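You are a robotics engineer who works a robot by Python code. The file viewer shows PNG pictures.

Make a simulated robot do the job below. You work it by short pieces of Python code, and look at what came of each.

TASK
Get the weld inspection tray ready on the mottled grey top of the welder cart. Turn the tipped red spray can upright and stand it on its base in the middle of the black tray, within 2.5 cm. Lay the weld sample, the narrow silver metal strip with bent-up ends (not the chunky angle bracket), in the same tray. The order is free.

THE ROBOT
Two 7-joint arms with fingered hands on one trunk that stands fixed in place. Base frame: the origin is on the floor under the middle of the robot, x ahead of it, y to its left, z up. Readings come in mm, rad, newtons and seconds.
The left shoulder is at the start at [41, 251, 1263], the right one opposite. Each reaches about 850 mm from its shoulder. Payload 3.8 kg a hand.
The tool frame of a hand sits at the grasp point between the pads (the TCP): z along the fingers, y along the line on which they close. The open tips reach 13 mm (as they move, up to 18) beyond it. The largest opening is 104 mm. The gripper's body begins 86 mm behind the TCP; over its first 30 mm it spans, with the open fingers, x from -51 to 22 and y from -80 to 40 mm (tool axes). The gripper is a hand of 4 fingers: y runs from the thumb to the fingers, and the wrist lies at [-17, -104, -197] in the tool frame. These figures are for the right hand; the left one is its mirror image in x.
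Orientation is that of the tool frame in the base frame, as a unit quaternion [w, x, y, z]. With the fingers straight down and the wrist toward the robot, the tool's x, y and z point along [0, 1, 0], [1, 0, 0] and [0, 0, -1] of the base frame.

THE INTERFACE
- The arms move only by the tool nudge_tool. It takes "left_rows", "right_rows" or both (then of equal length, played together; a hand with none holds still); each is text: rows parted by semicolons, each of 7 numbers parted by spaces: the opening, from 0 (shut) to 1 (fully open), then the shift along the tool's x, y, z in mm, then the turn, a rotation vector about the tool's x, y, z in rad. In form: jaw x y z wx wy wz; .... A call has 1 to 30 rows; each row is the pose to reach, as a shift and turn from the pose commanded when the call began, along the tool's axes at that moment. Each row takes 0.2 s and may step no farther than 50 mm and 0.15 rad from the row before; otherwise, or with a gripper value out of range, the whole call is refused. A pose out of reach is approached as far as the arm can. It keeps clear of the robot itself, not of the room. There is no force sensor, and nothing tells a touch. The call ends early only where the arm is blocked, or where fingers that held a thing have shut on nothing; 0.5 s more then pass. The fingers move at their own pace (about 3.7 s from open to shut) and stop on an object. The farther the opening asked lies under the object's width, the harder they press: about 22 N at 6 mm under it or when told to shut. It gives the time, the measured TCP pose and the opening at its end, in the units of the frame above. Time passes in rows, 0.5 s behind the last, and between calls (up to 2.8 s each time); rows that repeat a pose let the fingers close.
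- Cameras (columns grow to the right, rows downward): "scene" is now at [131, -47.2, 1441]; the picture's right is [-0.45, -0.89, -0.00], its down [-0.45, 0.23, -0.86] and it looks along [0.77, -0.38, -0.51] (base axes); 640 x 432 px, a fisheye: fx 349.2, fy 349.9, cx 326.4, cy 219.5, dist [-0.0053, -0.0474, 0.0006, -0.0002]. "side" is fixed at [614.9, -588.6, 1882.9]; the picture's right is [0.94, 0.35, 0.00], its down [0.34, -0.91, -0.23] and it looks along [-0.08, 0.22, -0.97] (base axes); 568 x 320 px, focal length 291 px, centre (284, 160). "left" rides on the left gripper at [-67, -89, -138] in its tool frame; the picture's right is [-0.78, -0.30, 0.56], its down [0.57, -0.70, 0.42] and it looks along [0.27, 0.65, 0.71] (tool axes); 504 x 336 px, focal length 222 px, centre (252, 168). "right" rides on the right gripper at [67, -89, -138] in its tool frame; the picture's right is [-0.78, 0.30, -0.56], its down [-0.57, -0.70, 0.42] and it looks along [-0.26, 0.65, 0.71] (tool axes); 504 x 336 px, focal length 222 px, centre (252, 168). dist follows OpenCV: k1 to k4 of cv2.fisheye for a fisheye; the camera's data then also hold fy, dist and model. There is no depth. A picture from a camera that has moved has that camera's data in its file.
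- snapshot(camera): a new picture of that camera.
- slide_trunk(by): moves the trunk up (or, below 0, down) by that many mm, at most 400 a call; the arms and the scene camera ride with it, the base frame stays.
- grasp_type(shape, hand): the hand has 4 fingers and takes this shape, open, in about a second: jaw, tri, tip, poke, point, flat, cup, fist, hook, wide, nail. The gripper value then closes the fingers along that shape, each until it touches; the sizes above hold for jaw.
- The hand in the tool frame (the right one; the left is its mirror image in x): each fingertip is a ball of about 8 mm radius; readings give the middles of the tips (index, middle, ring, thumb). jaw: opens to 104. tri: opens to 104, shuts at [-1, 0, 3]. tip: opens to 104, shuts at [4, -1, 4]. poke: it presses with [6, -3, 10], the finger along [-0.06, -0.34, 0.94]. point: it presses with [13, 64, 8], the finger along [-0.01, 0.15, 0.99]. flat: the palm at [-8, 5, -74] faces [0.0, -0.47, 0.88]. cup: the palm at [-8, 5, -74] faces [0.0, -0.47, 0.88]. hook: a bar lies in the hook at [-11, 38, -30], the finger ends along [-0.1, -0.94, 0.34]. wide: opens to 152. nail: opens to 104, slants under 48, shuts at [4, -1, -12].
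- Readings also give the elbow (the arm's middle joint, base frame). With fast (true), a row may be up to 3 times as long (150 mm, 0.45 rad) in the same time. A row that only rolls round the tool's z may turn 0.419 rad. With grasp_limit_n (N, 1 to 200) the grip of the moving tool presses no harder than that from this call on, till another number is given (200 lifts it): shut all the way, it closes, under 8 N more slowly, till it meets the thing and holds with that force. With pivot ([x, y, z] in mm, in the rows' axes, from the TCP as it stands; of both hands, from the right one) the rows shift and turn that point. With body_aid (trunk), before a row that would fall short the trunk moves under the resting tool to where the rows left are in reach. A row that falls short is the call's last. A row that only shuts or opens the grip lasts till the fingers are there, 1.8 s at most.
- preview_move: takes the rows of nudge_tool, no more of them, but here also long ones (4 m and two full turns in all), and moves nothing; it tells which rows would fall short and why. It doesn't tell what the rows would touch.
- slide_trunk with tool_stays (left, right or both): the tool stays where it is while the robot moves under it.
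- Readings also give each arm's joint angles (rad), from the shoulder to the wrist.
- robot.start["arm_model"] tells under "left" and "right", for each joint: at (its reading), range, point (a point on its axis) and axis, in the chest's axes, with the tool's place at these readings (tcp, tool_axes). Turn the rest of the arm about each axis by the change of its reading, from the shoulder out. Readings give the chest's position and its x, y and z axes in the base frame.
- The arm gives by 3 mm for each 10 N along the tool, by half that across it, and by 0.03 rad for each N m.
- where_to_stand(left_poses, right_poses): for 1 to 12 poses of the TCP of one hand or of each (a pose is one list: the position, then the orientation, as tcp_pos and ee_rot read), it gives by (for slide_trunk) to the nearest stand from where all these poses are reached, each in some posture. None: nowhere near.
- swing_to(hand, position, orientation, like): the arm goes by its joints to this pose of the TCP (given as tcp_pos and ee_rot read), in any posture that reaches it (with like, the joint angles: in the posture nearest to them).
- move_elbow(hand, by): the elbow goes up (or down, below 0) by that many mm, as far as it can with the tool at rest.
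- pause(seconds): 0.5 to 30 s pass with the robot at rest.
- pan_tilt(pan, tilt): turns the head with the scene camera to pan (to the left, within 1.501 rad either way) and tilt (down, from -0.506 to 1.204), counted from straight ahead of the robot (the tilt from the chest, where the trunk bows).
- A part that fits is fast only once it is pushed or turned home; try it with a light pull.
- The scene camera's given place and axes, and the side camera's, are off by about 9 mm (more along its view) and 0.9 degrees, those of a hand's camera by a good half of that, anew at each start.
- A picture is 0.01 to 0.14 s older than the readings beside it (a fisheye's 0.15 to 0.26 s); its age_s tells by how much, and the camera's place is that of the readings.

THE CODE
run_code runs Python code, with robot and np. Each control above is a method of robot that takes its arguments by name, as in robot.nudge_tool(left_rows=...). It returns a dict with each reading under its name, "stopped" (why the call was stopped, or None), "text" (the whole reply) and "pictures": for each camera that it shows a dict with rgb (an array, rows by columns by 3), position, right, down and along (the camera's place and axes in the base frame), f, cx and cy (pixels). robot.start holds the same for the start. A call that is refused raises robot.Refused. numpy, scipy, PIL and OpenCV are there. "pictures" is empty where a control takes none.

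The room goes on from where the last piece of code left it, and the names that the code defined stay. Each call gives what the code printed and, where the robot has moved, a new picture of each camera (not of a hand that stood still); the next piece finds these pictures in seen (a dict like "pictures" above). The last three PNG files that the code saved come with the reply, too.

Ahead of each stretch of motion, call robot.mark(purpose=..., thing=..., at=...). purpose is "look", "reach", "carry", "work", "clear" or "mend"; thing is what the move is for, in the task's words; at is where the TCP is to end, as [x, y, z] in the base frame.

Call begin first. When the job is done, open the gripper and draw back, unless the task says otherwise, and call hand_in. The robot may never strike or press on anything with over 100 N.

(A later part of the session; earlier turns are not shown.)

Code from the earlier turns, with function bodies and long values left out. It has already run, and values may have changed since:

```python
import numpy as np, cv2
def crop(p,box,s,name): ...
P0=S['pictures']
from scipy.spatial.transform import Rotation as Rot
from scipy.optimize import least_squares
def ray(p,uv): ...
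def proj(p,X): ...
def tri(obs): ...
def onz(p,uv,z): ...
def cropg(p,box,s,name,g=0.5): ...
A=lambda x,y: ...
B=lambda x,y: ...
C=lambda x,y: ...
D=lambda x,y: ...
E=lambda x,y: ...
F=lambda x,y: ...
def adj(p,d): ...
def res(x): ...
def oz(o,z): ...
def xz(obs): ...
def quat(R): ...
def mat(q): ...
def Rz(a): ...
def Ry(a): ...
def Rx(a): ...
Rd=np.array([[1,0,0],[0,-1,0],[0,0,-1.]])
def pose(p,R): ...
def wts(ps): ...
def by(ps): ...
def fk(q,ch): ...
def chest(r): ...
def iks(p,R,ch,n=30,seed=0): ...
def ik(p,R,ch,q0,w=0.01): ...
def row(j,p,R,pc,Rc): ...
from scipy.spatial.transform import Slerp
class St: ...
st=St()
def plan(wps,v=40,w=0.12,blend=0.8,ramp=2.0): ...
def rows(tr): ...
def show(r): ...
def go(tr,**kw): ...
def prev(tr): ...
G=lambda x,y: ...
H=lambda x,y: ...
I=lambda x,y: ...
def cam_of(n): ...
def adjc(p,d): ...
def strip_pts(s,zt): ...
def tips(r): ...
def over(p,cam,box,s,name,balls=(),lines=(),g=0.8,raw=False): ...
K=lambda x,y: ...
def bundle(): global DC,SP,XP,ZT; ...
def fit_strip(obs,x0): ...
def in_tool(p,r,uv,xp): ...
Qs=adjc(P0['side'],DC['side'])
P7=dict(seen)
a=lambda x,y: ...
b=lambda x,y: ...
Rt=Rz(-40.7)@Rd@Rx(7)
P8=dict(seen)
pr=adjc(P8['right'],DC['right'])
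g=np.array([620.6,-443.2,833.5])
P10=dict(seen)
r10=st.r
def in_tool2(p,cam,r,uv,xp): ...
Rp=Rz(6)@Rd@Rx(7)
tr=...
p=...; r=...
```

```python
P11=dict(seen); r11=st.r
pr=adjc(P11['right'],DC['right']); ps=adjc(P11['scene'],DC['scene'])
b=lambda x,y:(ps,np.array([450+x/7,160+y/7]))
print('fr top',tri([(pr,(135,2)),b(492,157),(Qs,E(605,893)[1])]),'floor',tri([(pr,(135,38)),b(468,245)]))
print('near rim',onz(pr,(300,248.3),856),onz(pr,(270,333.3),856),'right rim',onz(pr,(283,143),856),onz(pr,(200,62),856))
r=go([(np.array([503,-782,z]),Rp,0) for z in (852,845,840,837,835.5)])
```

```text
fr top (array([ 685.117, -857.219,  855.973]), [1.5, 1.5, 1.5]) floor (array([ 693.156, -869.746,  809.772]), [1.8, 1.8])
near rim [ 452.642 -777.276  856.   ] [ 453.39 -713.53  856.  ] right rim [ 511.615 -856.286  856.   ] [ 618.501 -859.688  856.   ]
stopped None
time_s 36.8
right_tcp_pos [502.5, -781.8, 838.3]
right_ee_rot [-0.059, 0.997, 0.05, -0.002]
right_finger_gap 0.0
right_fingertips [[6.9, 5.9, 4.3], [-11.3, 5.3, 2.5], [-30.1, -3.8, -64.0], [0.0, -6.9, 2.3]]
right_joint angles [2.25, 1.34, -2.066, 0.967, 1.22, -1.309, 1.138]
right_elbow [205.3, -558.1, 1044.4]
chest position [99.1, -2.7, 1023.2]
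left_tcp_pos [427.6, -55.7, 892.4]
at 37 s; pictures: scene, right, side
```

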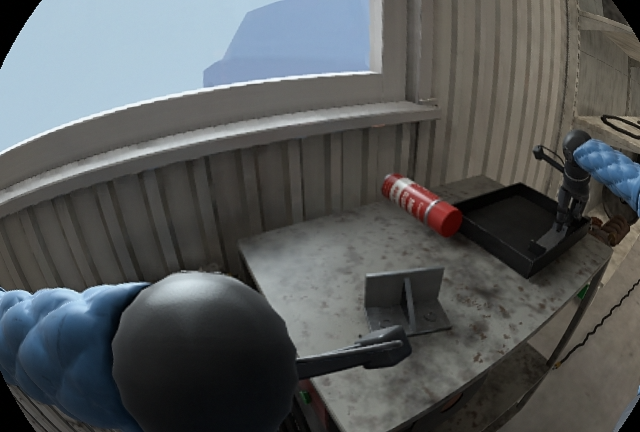

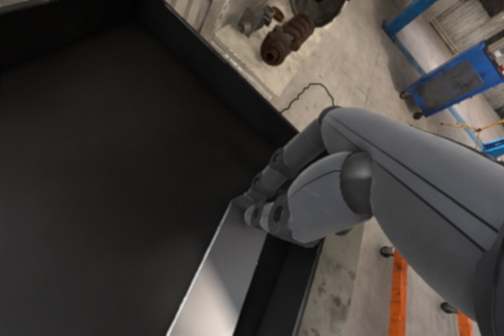

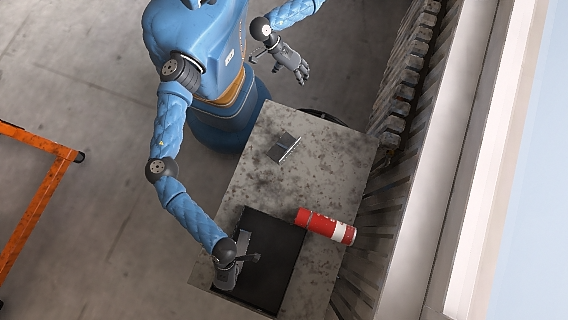

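```python
robot.mark(purpose='clear',thing='weld sample',at=[520,-762,905])
tr=[(np.array([503,-782,838.]),Rp,0.08),(np.array([503,-782,838.]),Rp,0.17)]
tr+=[(np.array(p,float),Rp,j) for p,j in [((503,-782,846),0.22),((503,-782,861),0.27),((506,-779,880),0.32),((513,-771,896),0.37),((520,-762,905),0.42)]]
if prev(tr): r=go(tr)
# can silhouette fit from the earlier pictures
def sil(p,cam,uv): return ray(adjc(p,DC[cam]),uv)
c7=lambda x,y:sil(P7['right'],'right',(150+x/6,40+y/6)); s7=lambda x,y:sil(P7['scene'],'scene',(335+x/9,160+y/9))
rays=[c7(180,360),c7(450,808),c7(410,220),c7(497,352),c7(688,664),s7(795,560),s7(590,420),s7(935,338),s7(630,152)]+[sil(P0['side'],'side',E(*u)[1]) for u in [(870,153),(830,281),(1145,254),(1100,388)]]
def f(x):
    a_=np.array([700,x[0],x[2]]); u=np.array([1,x[1],0.]); out=[]
    for o,d in rays:
        n=np.cross(u,d); out.append(abs((o-a_)@n)/np.linalg.norm(n)-x[3])
    return out
s=least_squares(f,[-529,0,852,33]); print(s.x,np.round(s.fun,1))
```

```text
7 every row is in reach
right fingertips at the last pose, as now bent (base frame): [[527.0, -767.0, 900.0], [509.0, -769.0, 901.0], [490.0, -769.0, 969.0], [519.0, -755.0, 903.0]]
stopped None
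time_s 39.3
right_tcp_pos [520.1, -763.7, 905.3]
right_ee_rot [-0.062, 0.997, 0.052, -0.003]
right_finger_gap 40.6
right_fingertips [[9.6, 28.8, 4.4], [-11.2, 30.0, 4.2], [-29.3, -6.7, -53.6], [0.0, -29.1, 3.1]]
right_joint angles [2.4, 1.258, -2.084, 0.923, 1.216, -1.456, 1.094]
right_elbow [229.2, -550.1, 1072.9]
chest position [99.8, -2.9, 1022.6]
left_tcp_pos [428.0, -55.9, 892.1]
[-528.7     -0.006  848.299   32.662] [-1.5 -0.9  1.1  1.6 -0.1 -0.3  0.3 -2.9 -1.5  0.4  0.4  2.4  1.2]
at 39 s; pictures: scene, right, side
```

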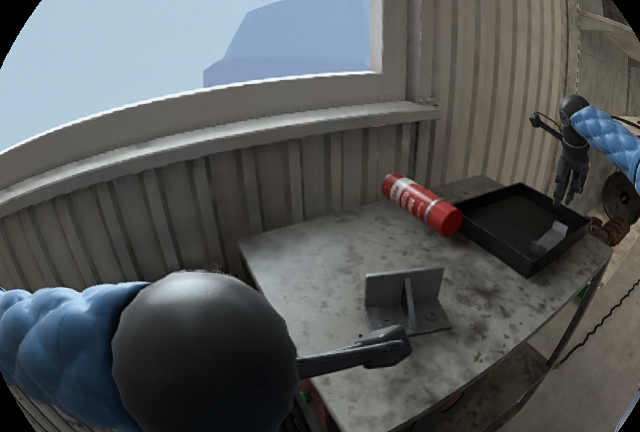

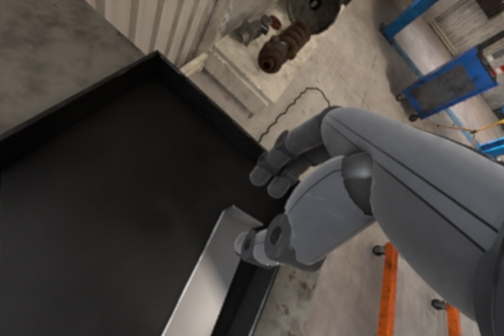

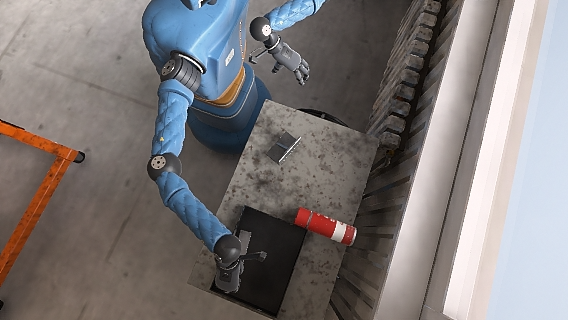

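```python
P12=dict(seen); r12=st.r
Rg=Ry(-23)@Rd; Rf=Rz(88)@Ry(90)@Rg
gc=np.array([755,-529,846.])
st.j=1.0
tr=plan([((600,-680,925),Rz(4)@Ry(-10)@Rd@Rx(4),1),((742,-535,925),Rg,1),((755,-529,895),Rg,1,24),(gc,Rg,1,16)],v=38)
sv=(st.p.copy(),st.R.copy())
ok=prev(tr)
st.p,st.R=gc,Rg
tr2=plan([(gc+[-5,0,50],Rg,0),((567,-710,975),Rf,0),((567,-710,912),Rf,0)],v=120,w=0.35,blend=0.3)
st.p,st.R=sv
prev(tr+tr2)
if ok:
    robot.mark(purpose='reach',thing='red spray can',at=[755,-529,846])
    r=robot.grasp_type(shape='jaw',hand='right')
    r=go(tr); print(tips(r))
    p=robot.snapshot(camera='scene')['pictures']['scene']
    cropg(p,(360,120,500,250),8,'b.png',0.55)
    p=robot.snapshot(camera='side')['pictures']['side']
    cropg(p,(270,170,380,280),8,'c.png',0.55)
```

```text
17 every row is in reach
right fingertips at the last pose, as now bent (base frame): [[765.0, -559.0, 846.0], [747.0, -560.0, 838.0], [706.0, -523.0, 884.0], [756.0, -500.0, 843.0]]
26 every row is in reach
right fingertips at the last pose, as now bent (base frame): [[596.0, -712.0, 902.0], [596.0, -719.0, 921.0], [561.0, -672.0, 961.0], [537.0, -712.0, 911.0]]
stopped None
time_s 43.9
right_tcp_pos [755.9, -528.6, 847.2]
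right_ee_rot [0.0, 0.98, -0.002, 0.199]
right_finger_gap 95.0
right_fingertips [[12.0, 58.8, 2.3], [-10.5, 60.0, 4.8], [-34.8, 59.6, 0.0], [-0.8, -60.3, 0.7]]
right_joint angles [2.056, 0.756, -2.026, 1.012, 1.117, -1.265, 2.089]
right_elbow [362.7, -455.1, 1064.8]
chest position [100.3, -1.0, 1021.3]
left_tcp_pos [427.9, -56.0, 892.1]
[[ 767.616 -587.448  849.716]
 [ 747.869 -588.562  838.637]
 [ 723.623 -588.063  833.579]
 [ 755.673 -468.298  846.291]]
at 44 s; pictures: scene, right, side, b.png, c.png
```

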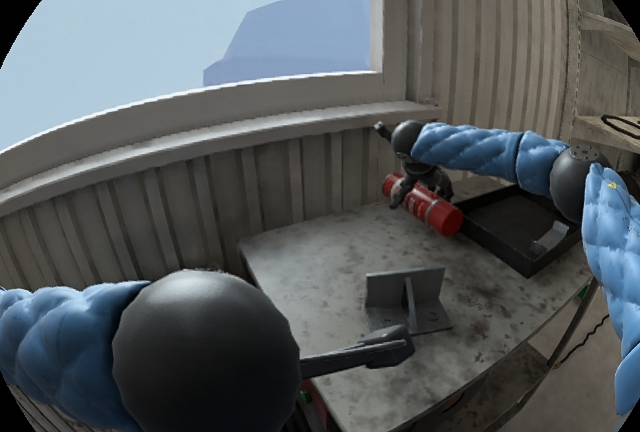

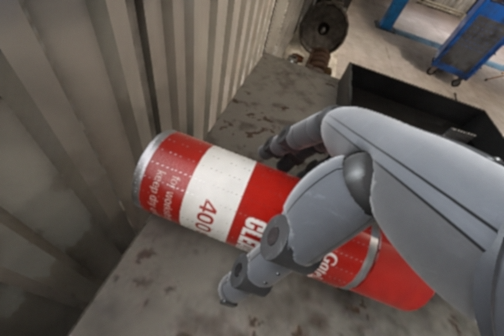

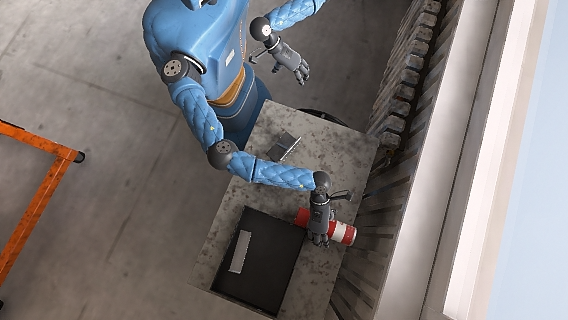

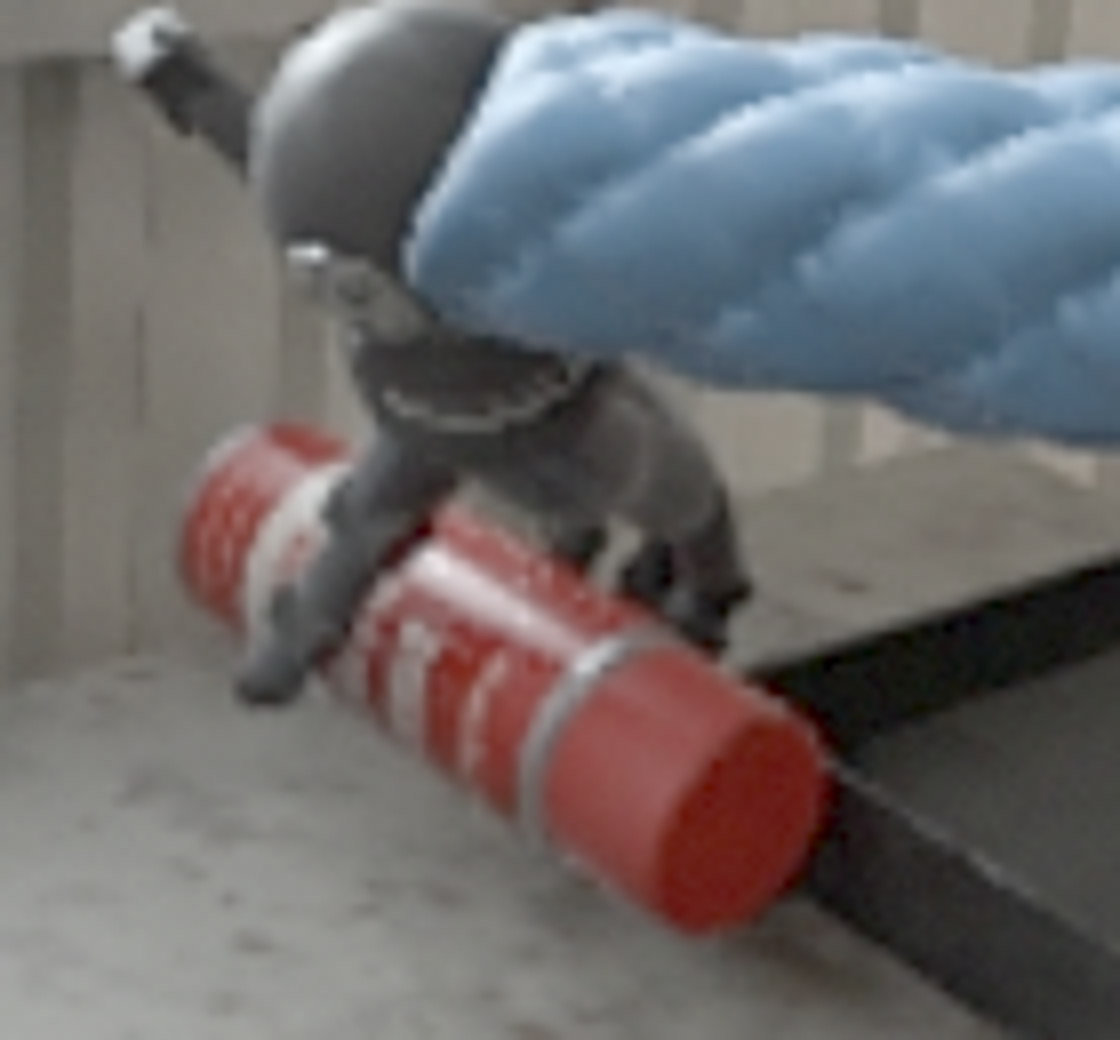

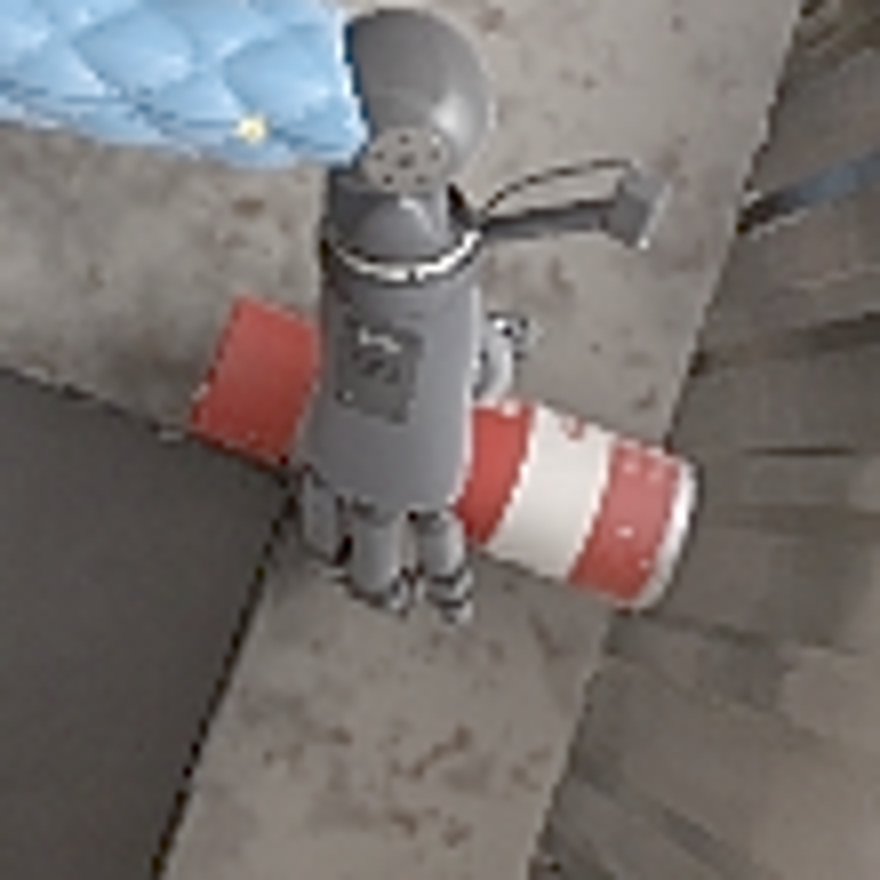

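```python
P13=dict(seen); r13=st.r
gc=np.array([755,-528.5,843.8])
r=go([(gc,Rg,0.9),(gc,Rg,0.0),(gc,Rg,0.0)]); print(tips(r))
p=robot.snapshot(camera='scene')['pictures']['scene']
cropg(p,(360,120,500,250),8,'b.png',0.55)
p=robot.snapshot(camera='right')['pictures']['right']
cropg(p,(110,90,450,330),3,'a.png',0.7)
```

```text
stopped None
time_s 49.3
right_tcp_pos [753.9, -528.7, 844.2]
right_ee_rot [-0.001, 0.98, -0.002, 0.199]
right_finger_gap 55.9
right_fingertips [[10.5, 37.4, 4.0], [-11.2, 37.9, 3.8], [-32.4, 34.7, -0.7], [-0.2, -37.1, 3.0]]
right_joint angles [2.054, 0.759, -2.026, 1.018, 1.115, -1.262, 2.094]
right_elbow [361.9, -454.9, 1062.5]
chest position [100.3, -0.9, 1021.3]
left_tcp_pos [427.9, -55.9, 892.1]
[[ 764.997 -566.14   844.509]
 [ 744.936 -566.547  836.228]
 [ 723.671 -563.261  832.112]
 [ 755.017 -491.596  841.462]]
at 49 s; pictures: scene, right, side, b.png, a.png
```

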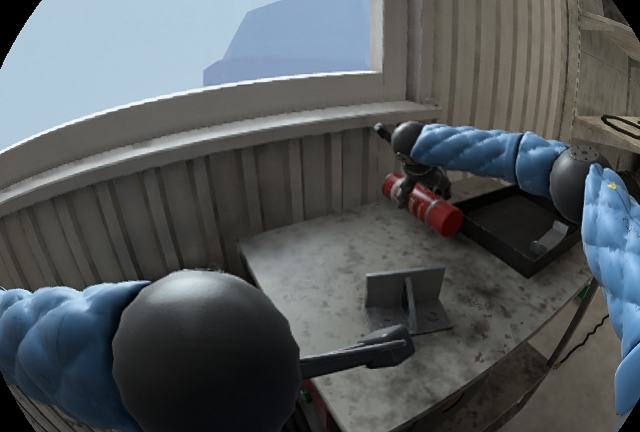

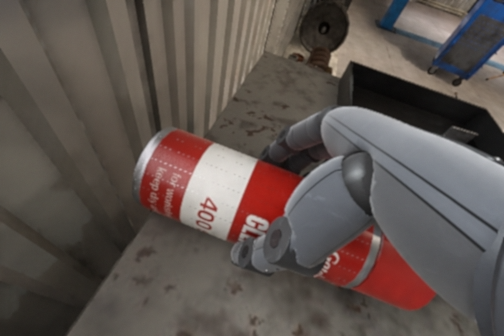

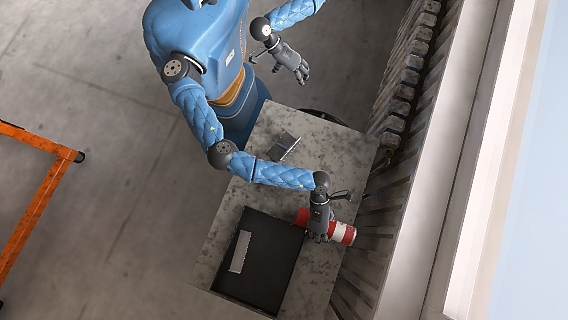

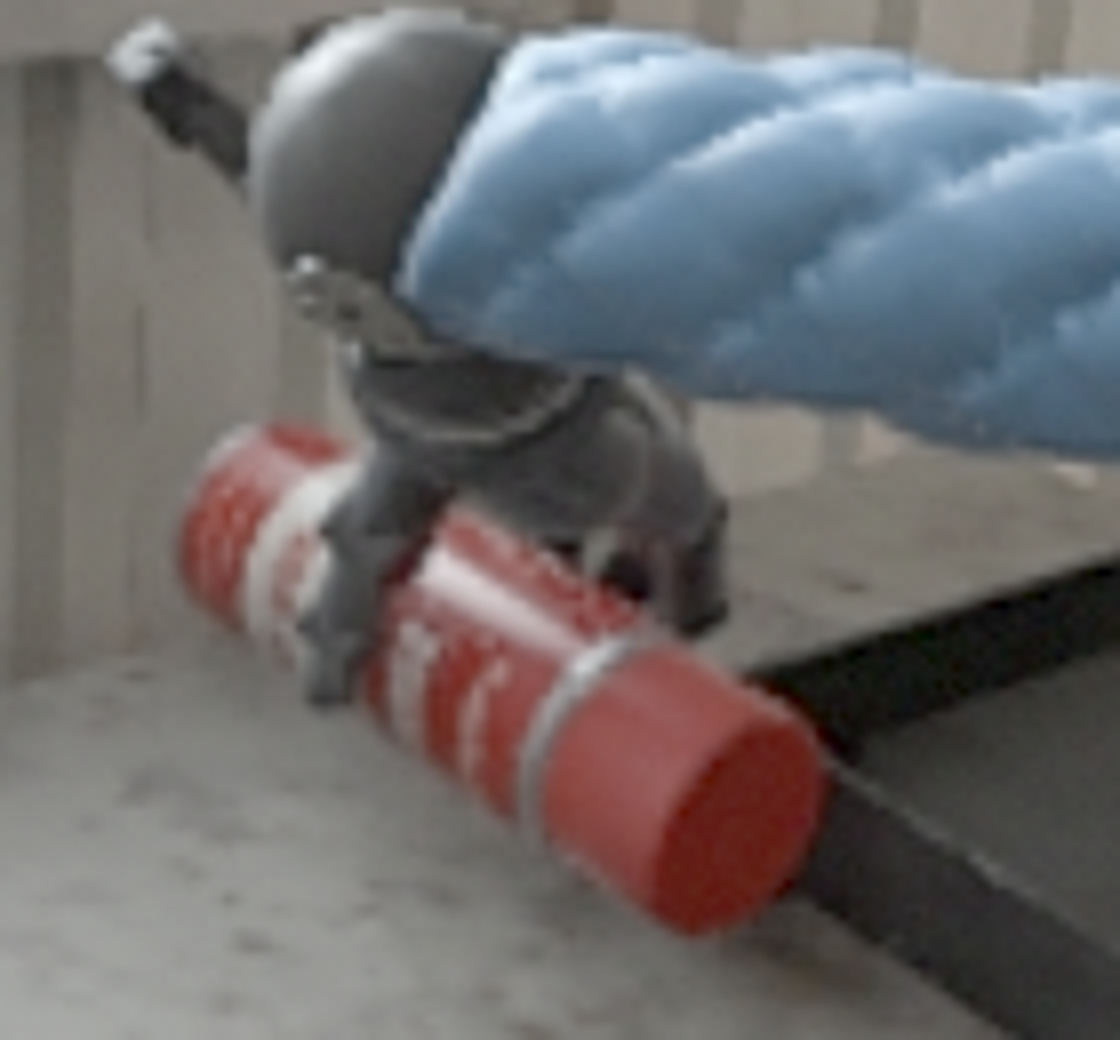

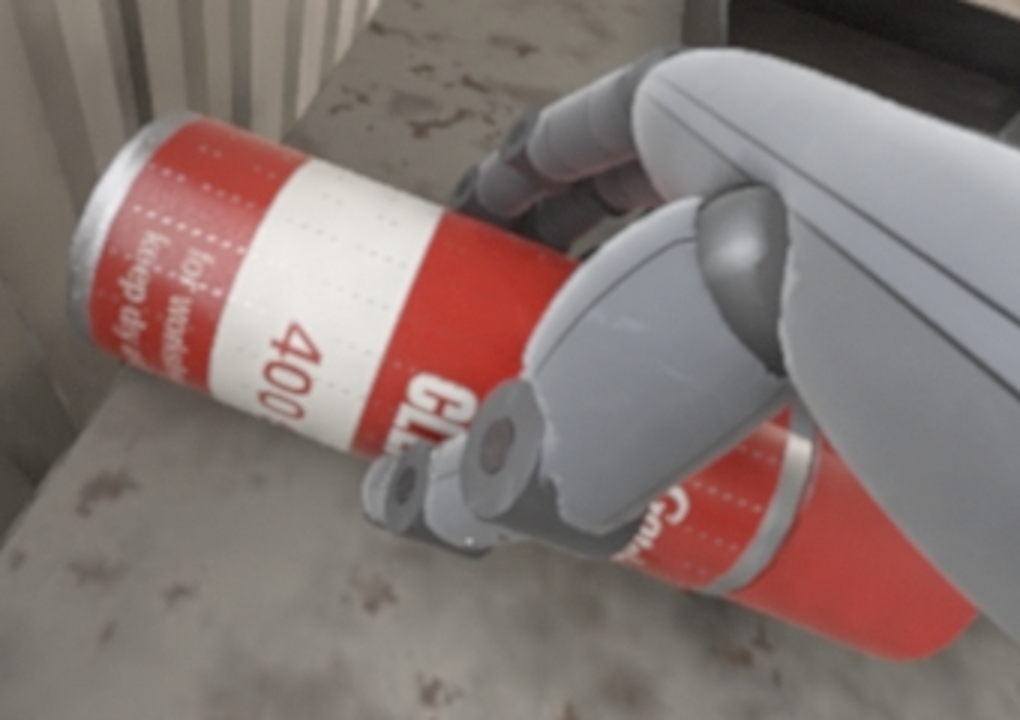

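```python
P14=dict(seen); r14=st.r
robot.mark(purpose='carry',thing='red spray can',at=[567,-716,912])
r=go([(gc+[-0.15*dz,min(3,dz*0.2),dz],Rg,0.0) for dz in (4,13,26,40,50,55)]); print(tips(r))
p=robot.snapshot(camera='scene')['pictures']['scene']
cropg(p,(360,100,500,250),7,'b.png',0.55)
p=robot.snapshot(camera='right')['pictures']['right']
cropg(p,(110,90,450,330),3,'a.png',0.7)
```

```text
stopped None
time_s 51.0
right_tcp_pos [747.0, -526.8, 898.9]
right_ee_rot [0.001, 0.98, -0.003, 0.201]
right_finger_gap 55.4
right_fingertips [[10.5, 37.4, 4.0], [-11.2, 37.9, 3.8], [-33.8, 35.5, 0.8], [-0.2, -37.1, 3.0]]
right_joint angles [2.155, 0.78, -2.018, 1.066, 1.134, -1.349, 2.049]
right_elbow [352.2, -458.2, 1087.3]
chest position [100.4, -0.7, 1023.4]
left_tcp_pos [428.1, -56.0, 892.0]
[[ 757.992 -564.269  899.384]
 [ 737.962 -564.65   891.027]
 [ 716.022 -562.117  884.886]
 [ 748.23  -489.709  896.036]]
at 51 s; pictures: scene, right, side, b.png, a.png
```

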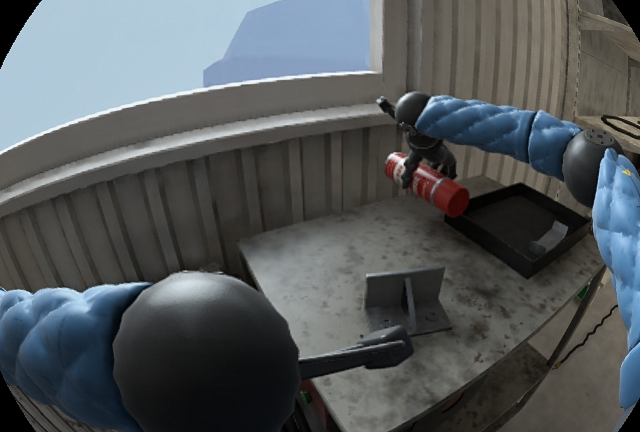

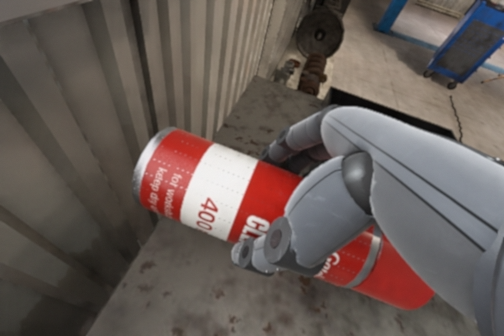

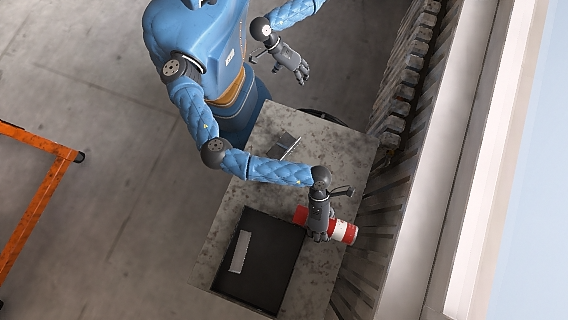

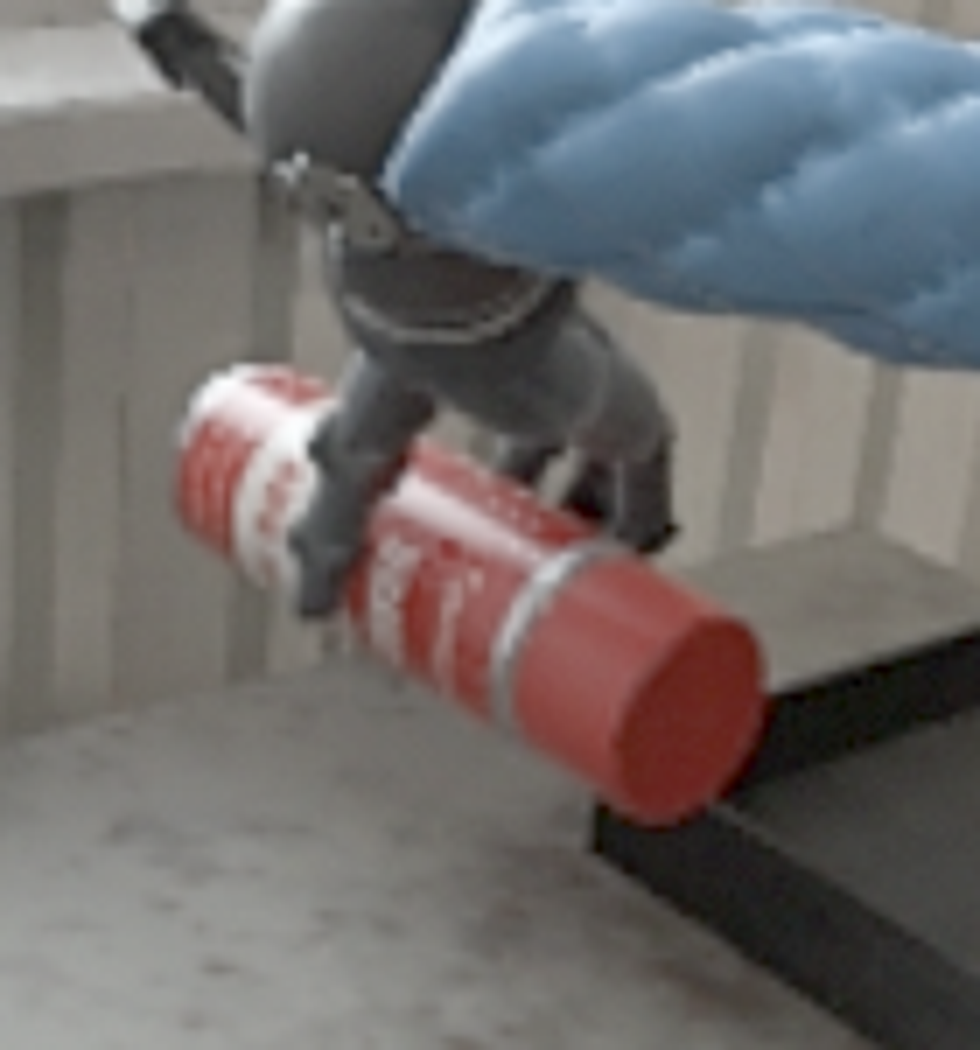

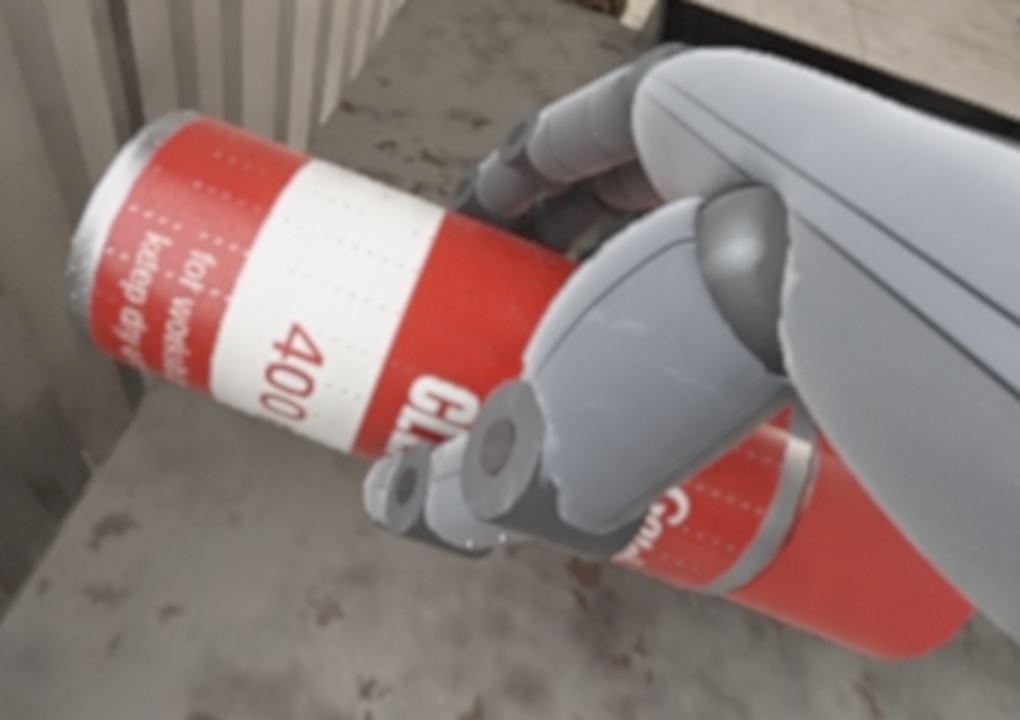

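```python
P15=dict(seen); r15=st.r
R14=mat(r14['right_ee_rot']); base_t=R14.T@(np.array([843,-529.3,851])-r14['right_tcp_pos']); up_t=R14.T@np.array([-1,0.003,0])
sl_=Slerp([0,1],Rot.from_matrix([Rg,Rf])); Ri=lambda s: sl_(s).as_matrix()
ctr=np.array([567,-709.8,823.5]); pf=ctr-Rf@base_t; print(pf,Rf@up_t)
tr=plan([((700,-575,955),Ri(0.3),0),((630,-655,975),Ri(0.65),0),(pf+[4,5,45],Ri(0.96),0),(pf+[0,0,13],Rf,0,12)],v=35,w=0.115)
def canpts(p,R):
    u=R@up_t; b=p+R@base_t; e1=np.cross(u,[0.3,1,0.1]); e1/=np.linalg.norm(e1); e2=np.cross(u,e1); t=np.linspace(0,2*np.pi,37)[:,None]
    return [b+u*h+33*(np.cos(t)*e1+np.sin(t)*e2) for h in (0,209)]
for p,R,j in tr:
    c=canpts(p,R)[0]; print(np.round(c[c[:,2].argmin()]),np.round(p+R@[67,-89,-138]),end=' | ')
if prev(tr):
    r=go(tr)
    L=canpts(np.array(r['right_tcp_pos']),mat(r['right_ee_rot']))
    over(robot.snapshot(camera='right')['pictures']['right'],'right',(110,90,450,330),3,'a.png',lines=L,g=0.7)
    over(robot.snapshot(camera='scene')['pictures']['scene'],'scene',(440,90,620,290),6,'b.png',lines=L,g=0.55)
    over(robot.snapshot(camera='side')['pictures']['side'],'side',(190,190,330,320),7,'c.png',lines=L,g=0.55)
```

```text
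[ 566.493 -716.655  912.596] [ 0.    -0.001  1.   ]
[ 835. -528.  873.] [ 754. -436. 1052.] | [ 830. -529.  875.] [ 752. -436. 1054.] | [ 821. -531.  878.] [ 748. -435. 1056.] | [ 810. -534.  882.] [ 742. -434. 1059.] | [ 797. -537.  886.] [ 735. -433. 1060.] | [ 785. -547.  890.] [ 727. -433. 1061.] | [ 770. -552.  892.] [ 717. -435. 1060.] | [ 754. -559.  892.] [ 705. -438. 1056.] | [ 738. -573.  890.] [ 691. -443. 1049.] | [ 719. -583.  888.] [ 676. -450. 1042.] | [ 703. -600.  887.] [ 660. -457. 1034.] | [ 684. -612.  886.] [ 642. -466. 1027.] | [ 665. -624.  885.] [ 625. -475. 1020.] | [ 648. -642.  883.] [ 606. -485. 1011.] | [ 630. -655.  880.] [ 587. -495. 1000.] | [ 611. -668.  875.] [ 567. -505.  988.] | [ 593. -681.  872.] [ 547. -517.  977.] | [ 579. -700.  869.] [ 527. -530.  967.] | [ 563. -714.  866.] [ 508. -542.  957.] | [ 552. -723.  860.] [ 495. -551.  947.] | [ 547. -728.  851.] [ 489. -556.  935.] | [ 545. -731.  842.] [ 485. -559.  925.] | [ 552. -739.  838.] [ 483. -560.  919.] | [ 585. -737.  836.] [ 483. -560.  918.] | 24 every row is in reach
right fingertips at the last pose, as now bent (base frame): [[604.0, -718.0, 915.0], [604.0, -726.0, 934.0], [601.0, -732.0, 956.0], [529.0, -719.0, 924.0]]
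stopped None
time_s 56.4
right_tcp_pos [566.8, -718.7, 924.6]
right_ee_rot [0.383, 0.601, 0.578, -0.397]
right_finger_gap 54.2
right_fingertips [[10.5, 37.4, 4.0], [-11.2, 37.9, 3.8], [-33.0, 35.2, 0.2], [-0.2, -35.5, 2.9]]
right_joint angles [2.407, 1.484, -2.189, 1.707, 0.368, -1.138, 0.154]
right_elbow [165.5, -570.2, 1034.0]
chest position [98.1, -1.9, 1023.8]
left_tcp_pos [428.0, -56.1, 892.0]
at 56 s; pictures: scene, right, side, a.png, b.png, c.png
```

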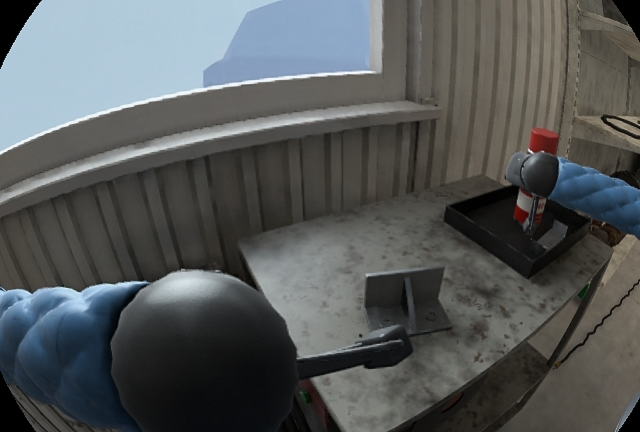

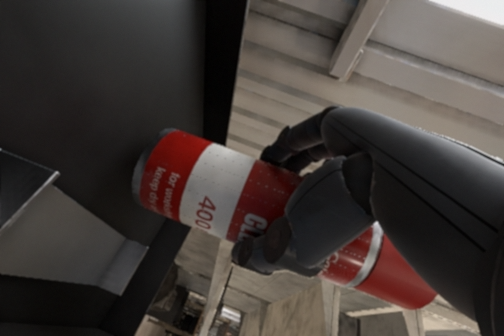

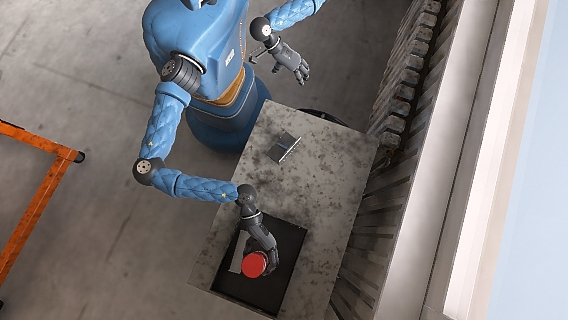

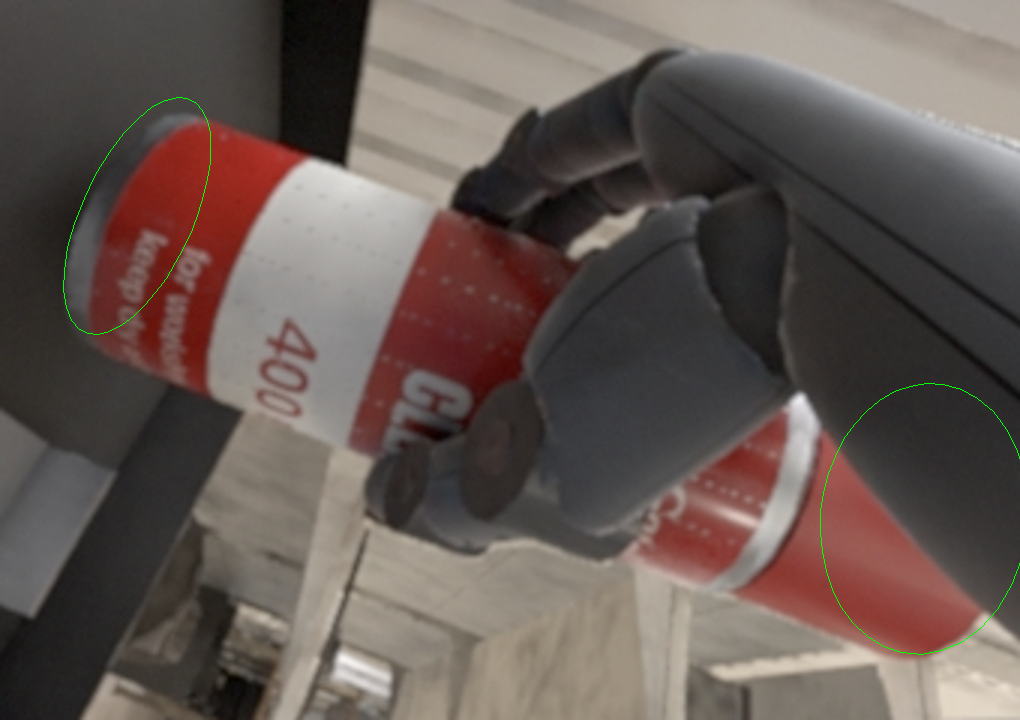

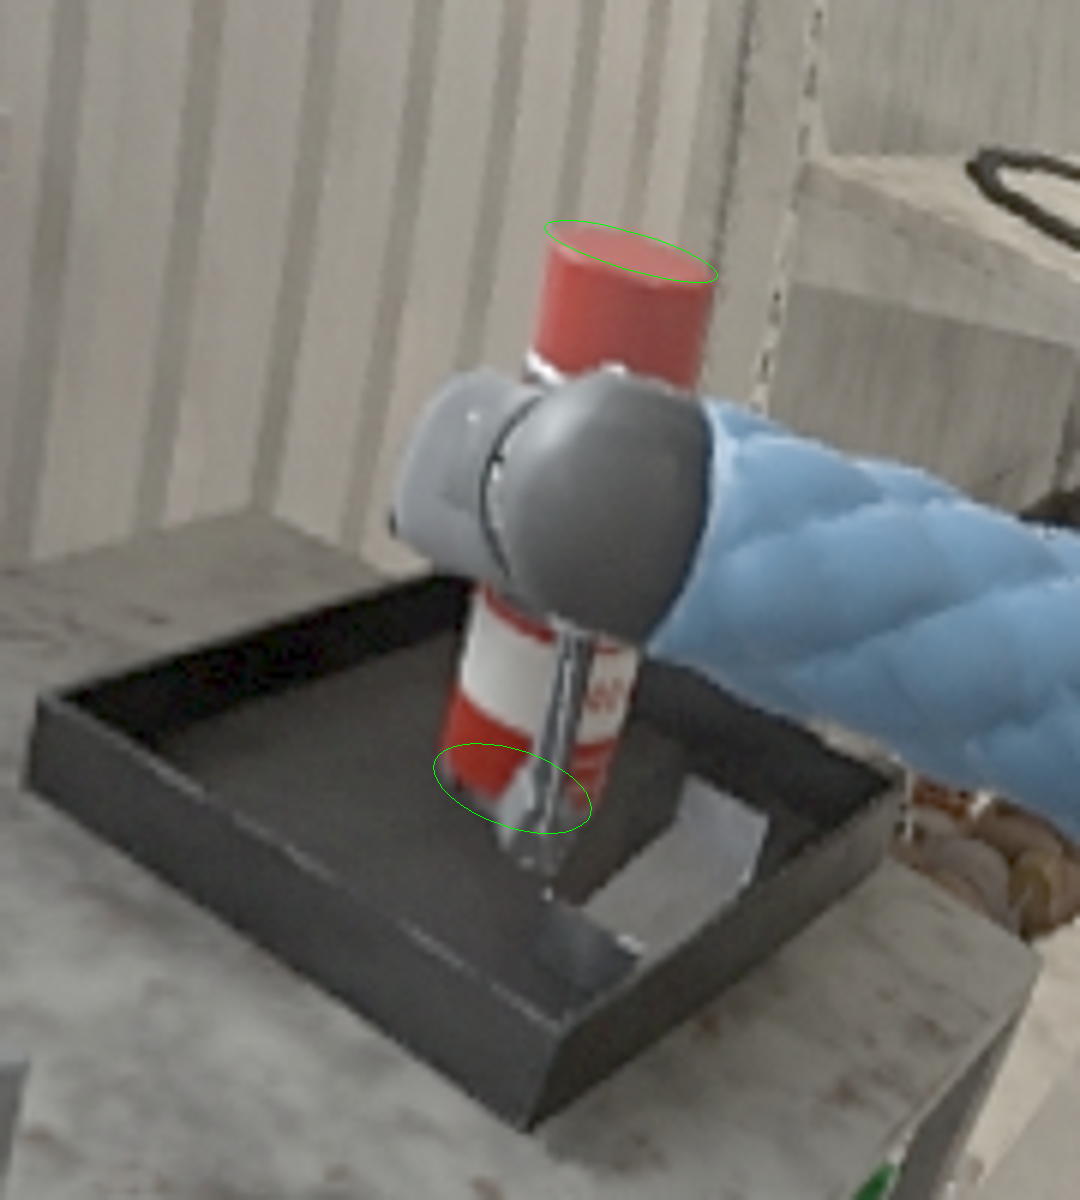

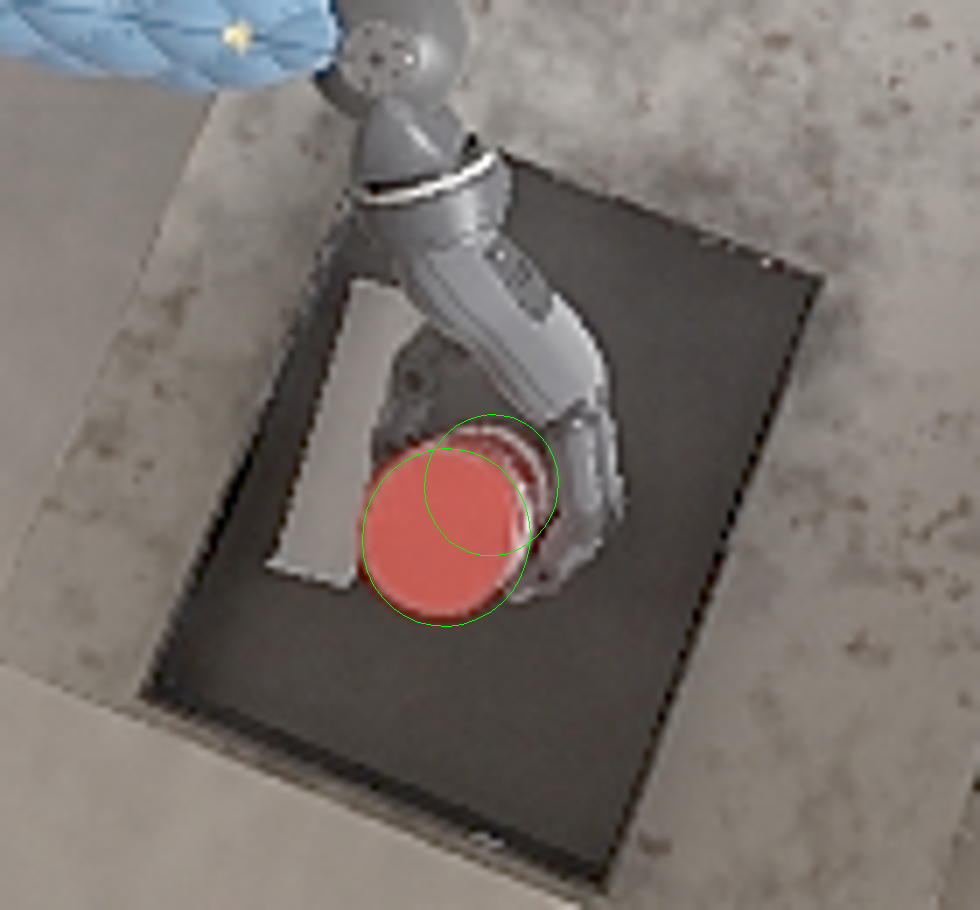

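```python
P16=dict(seen); r16=st.r
r=go([(pf+np.array(d_),Rf,0) for d_ in [(0.5,2,9),(1,3,5),(1,3,2),(1,3,-0.5),(1,3,-1.5)]]); print(st.p)
```

```text
stopped None
time_s 57.8
right_tcp_pos [567.1, -713.9, 910.1]
right_ee_rot [0.383, 0.601, 0.578, -0.397]
right_finger_gap 53.7
right_fingertips [[10.5, 37.4, 4.0], [-11.0, 37.3, 4.1], [-33.0, 35.2, 0.2], [0.2, -37.5, 3.3]]
right_joint angles [2.374, 1.478, -2.197, 1.714, 0.344, -1.138, 0.204]
right_elbow [170.2, -570.7, 1033.4]
chest position [98.1, -1.9, 1023.8]
left_tcp_pos [428.0, -56.1, 892.0]
[ 567.493 -713.655  911.096]
at 58 s; pictures: scene, right, side
```

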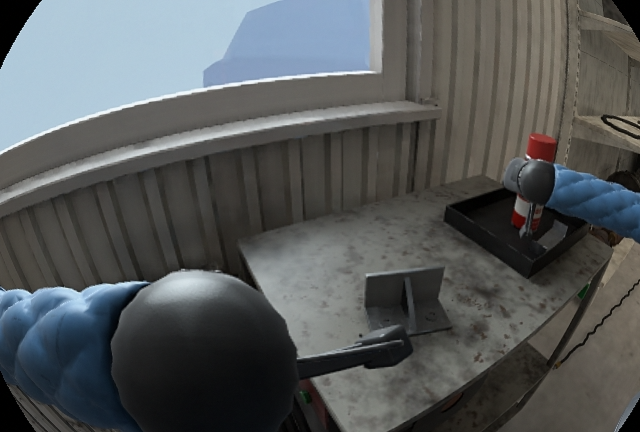

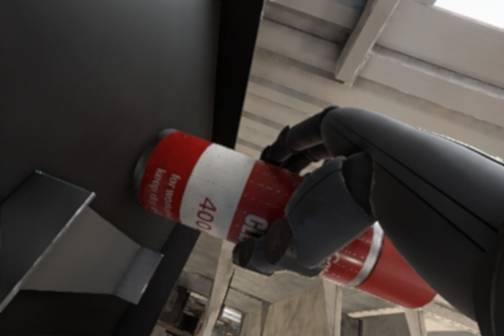

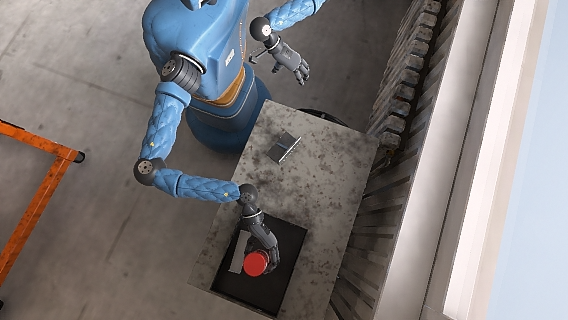

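```python
P17=dict(seen); r17=st.r
def shift(pa,pb,box):
    ga=cv2.resize(pa['rgb'][...,1].astype(np.float32),None,fx=6,fy=6,interpolation=cv2.INTER_CUBIC); gb=cv2.resize(pb['rgb'][...,1].astype(np.float32),None,fx=6,fy=6,interpolation=cv2.INTER_CUBIC)
    x0,y0,x1,y1=[6*v for v in box]; m=cv2.matchTemplate(gb[y0-36:y1+36,x0-36:x1+36],ga[y0:y1,x0:x1],cv2.TM_CCOEFF_NORMED); _,v,_,l=cv2.minMaxLoc(m); return np.round((np.array(l)-36)/6,2),round(v,2)
bx=[(145,170,182,212),(195,193,220,230),(355,235,385,280),(400,290,435,315)]
for n,(pa,pb) in {'14-15':(P14,P15),'15-16':(P15,P16),'16-17':(P16,P17)}.items(): print(n,[shift(pa['right'],pb['right'],b_) for b_ in bx])
cropg(P17['right'],(90,100,250,260),6,'a.png',0.5)
```

```text
14-15 [(array([0.33, 0.5 ]), 0.94), (array([0.67, 0.67]), 0.99), (array([-0.17,  0.5 ]), 0.99), (array([-1.33, -1.  ]), 0.96)]
15-16 [(array([-1.5 , -0.83]), 0.71), (array([-2. , -1.5]), 0.82), (array([ 2., -6.]), 0.78), (array([2.33, 1.  ]), 0.95)]
16-17 [(array([0.5 , 1.33]), 0.94), (array([0.67, 1.  ]), 0.97), (array([ 0.83, -0.33]), 0.98), (array([ 0.17, -1.  ]), 0.98)]
at 58 s; pictures: a.png
```

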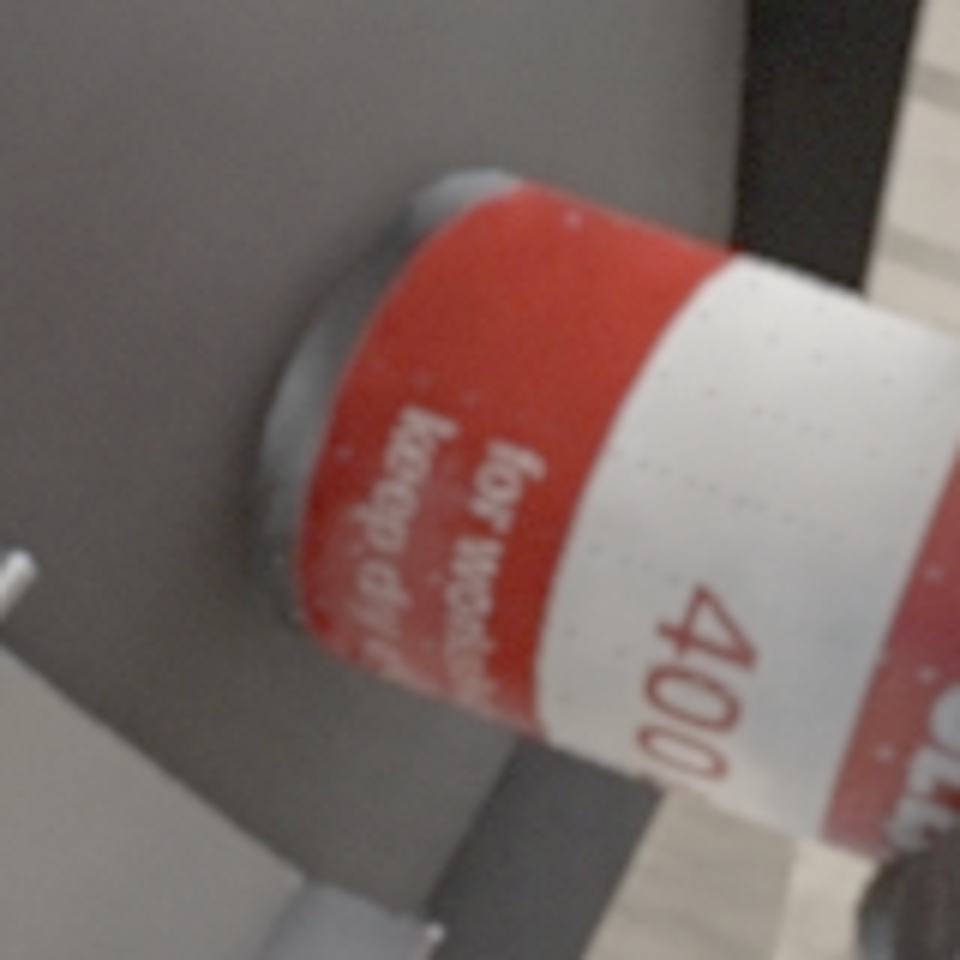

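```python
robot.mark(purpose='clear',thing='red spray can',at=[540,-545,1000])
pl=pf+[1,3,-2.5]
sv=(st.p.copy(),st.j); st.p=pl; st.j=1.0
back=plan([(pl+[2,62,24],Rf,1,20),((540,-545,1000),Rf,1,34)])
st.p,st.j=sv
tr=[(pl,Rf,0.0),(pl,Rf,1.0)]
if prev(tr+back):
    r=go(tr)
    if r['right_finger_gap']>85 and not r['stopped']: r=go(back)
```

```text
13 every row is in reach
right fingertips at the last pose, as now bent (base frame): [[578.0, -547.0, 989.0], [577.0, -555.0, 1009.0], [574.0, -560.0, 1030.0], [503.0, -547.0, 999.0]]
stopped None
time_s 59.9
right_tcp_pos [567.3, -713.9, 909.9]
right_ee_rot [0.383, 0.601, 0.578, -0.397]
right_finger_gap 97.3
right_fingertips [[12.1, 58.7, 2.8], [-10.4, 60.9, 4.6], [-34.7, 59.2, 0.0], [-0.3, -60.7, 0.9]]
right_joint angles [2.372, 1.477, -2.197, 1.712, 0.344, -1.134, 0.206]
right_elbow [170.6, -571.1, 1031.0]
chest position [97.8, -1.5, 1023.8]
left_tcp_pos [427.9, -56.0, 892.0]
stopped None
time_s 62.8
right_tcp_pos [540.4, -546.1, 1000.1]
right_ee_rot [0.383, 0.601, 0.578, -0.397]
right_finger_gap 97.3
right_fingertips [[12.1, 58.7, 2.8], [-10.4, 60.9, 4.6], [-34.7, 59.2, 0.0], [-0.3, -60.7, 0.9]]
right_joint angles [2.471, 1.314, -2.033, 2.133, 0.529, -1.721, 0.243]
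right_elbow [207.8, -555.8, 1072.2]
chest position [98.7, -2.6, 1022.2]
left_tcp_pos [427.8, -56.0, 892.1]
at 63 s; pictures: scene, right, side
```

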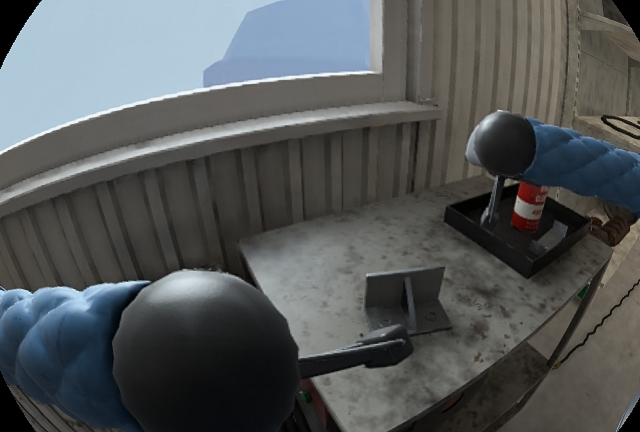

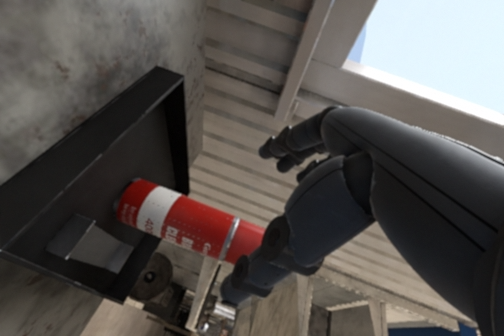

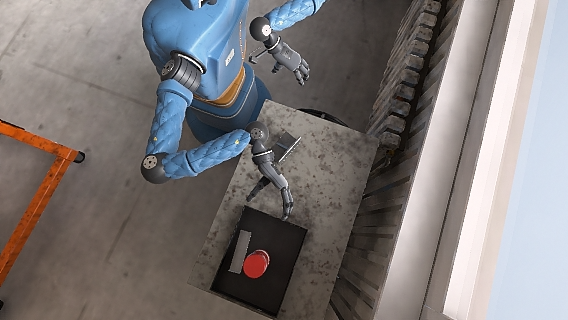

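```python
Pe=dict(seen)
t=np.linspace(0,2*np.pi,37)[:,None]
ring=lambda z,rad: np.array([566.9,-709.8,z])+rad*np.c_[np.cos(t),np.sin(t),0*t]
tray=[np.array(v) for v in [(450.4,-560.6,856),(447.3,-856.7,856),(684.5,-857.4,856),(685.2,-564.6,856),(450.4,-560.6,856)]]
L=[ring(823.5,33),ring(1031,32),tray,[XP['Br_tl'],XP['Br_tr']],[XP['Br_bl'],XP['Br_br']]]
over(Pe['side'],'side',(190,120,340,320),6,'a.png',lines=L,g=0.55)
over(Pe['right'],'right',(0,50,300,320),4,'b.png',lines=L[:3],g=0.55)
im=Pe['side']['rgb'].astype(int); m=(im[...,0]>150)&(im[...,0]-im[...,1]>90); m[:230]=0; m[:,:220]=0
v,u=np.nonzero(m); c=onz(Qs,(u.mean()+.5,v.mean()+.5),1031); print('cap centre',c,'off middle mm',np.linalg.norm(c[:2]-[566.9,-709.8]))
```

```text
cap centre [ 568.043 -712.202 1031.   ] off middle mm 2.6598159534341996
at 63 s; pictures: a.png, b.png
```

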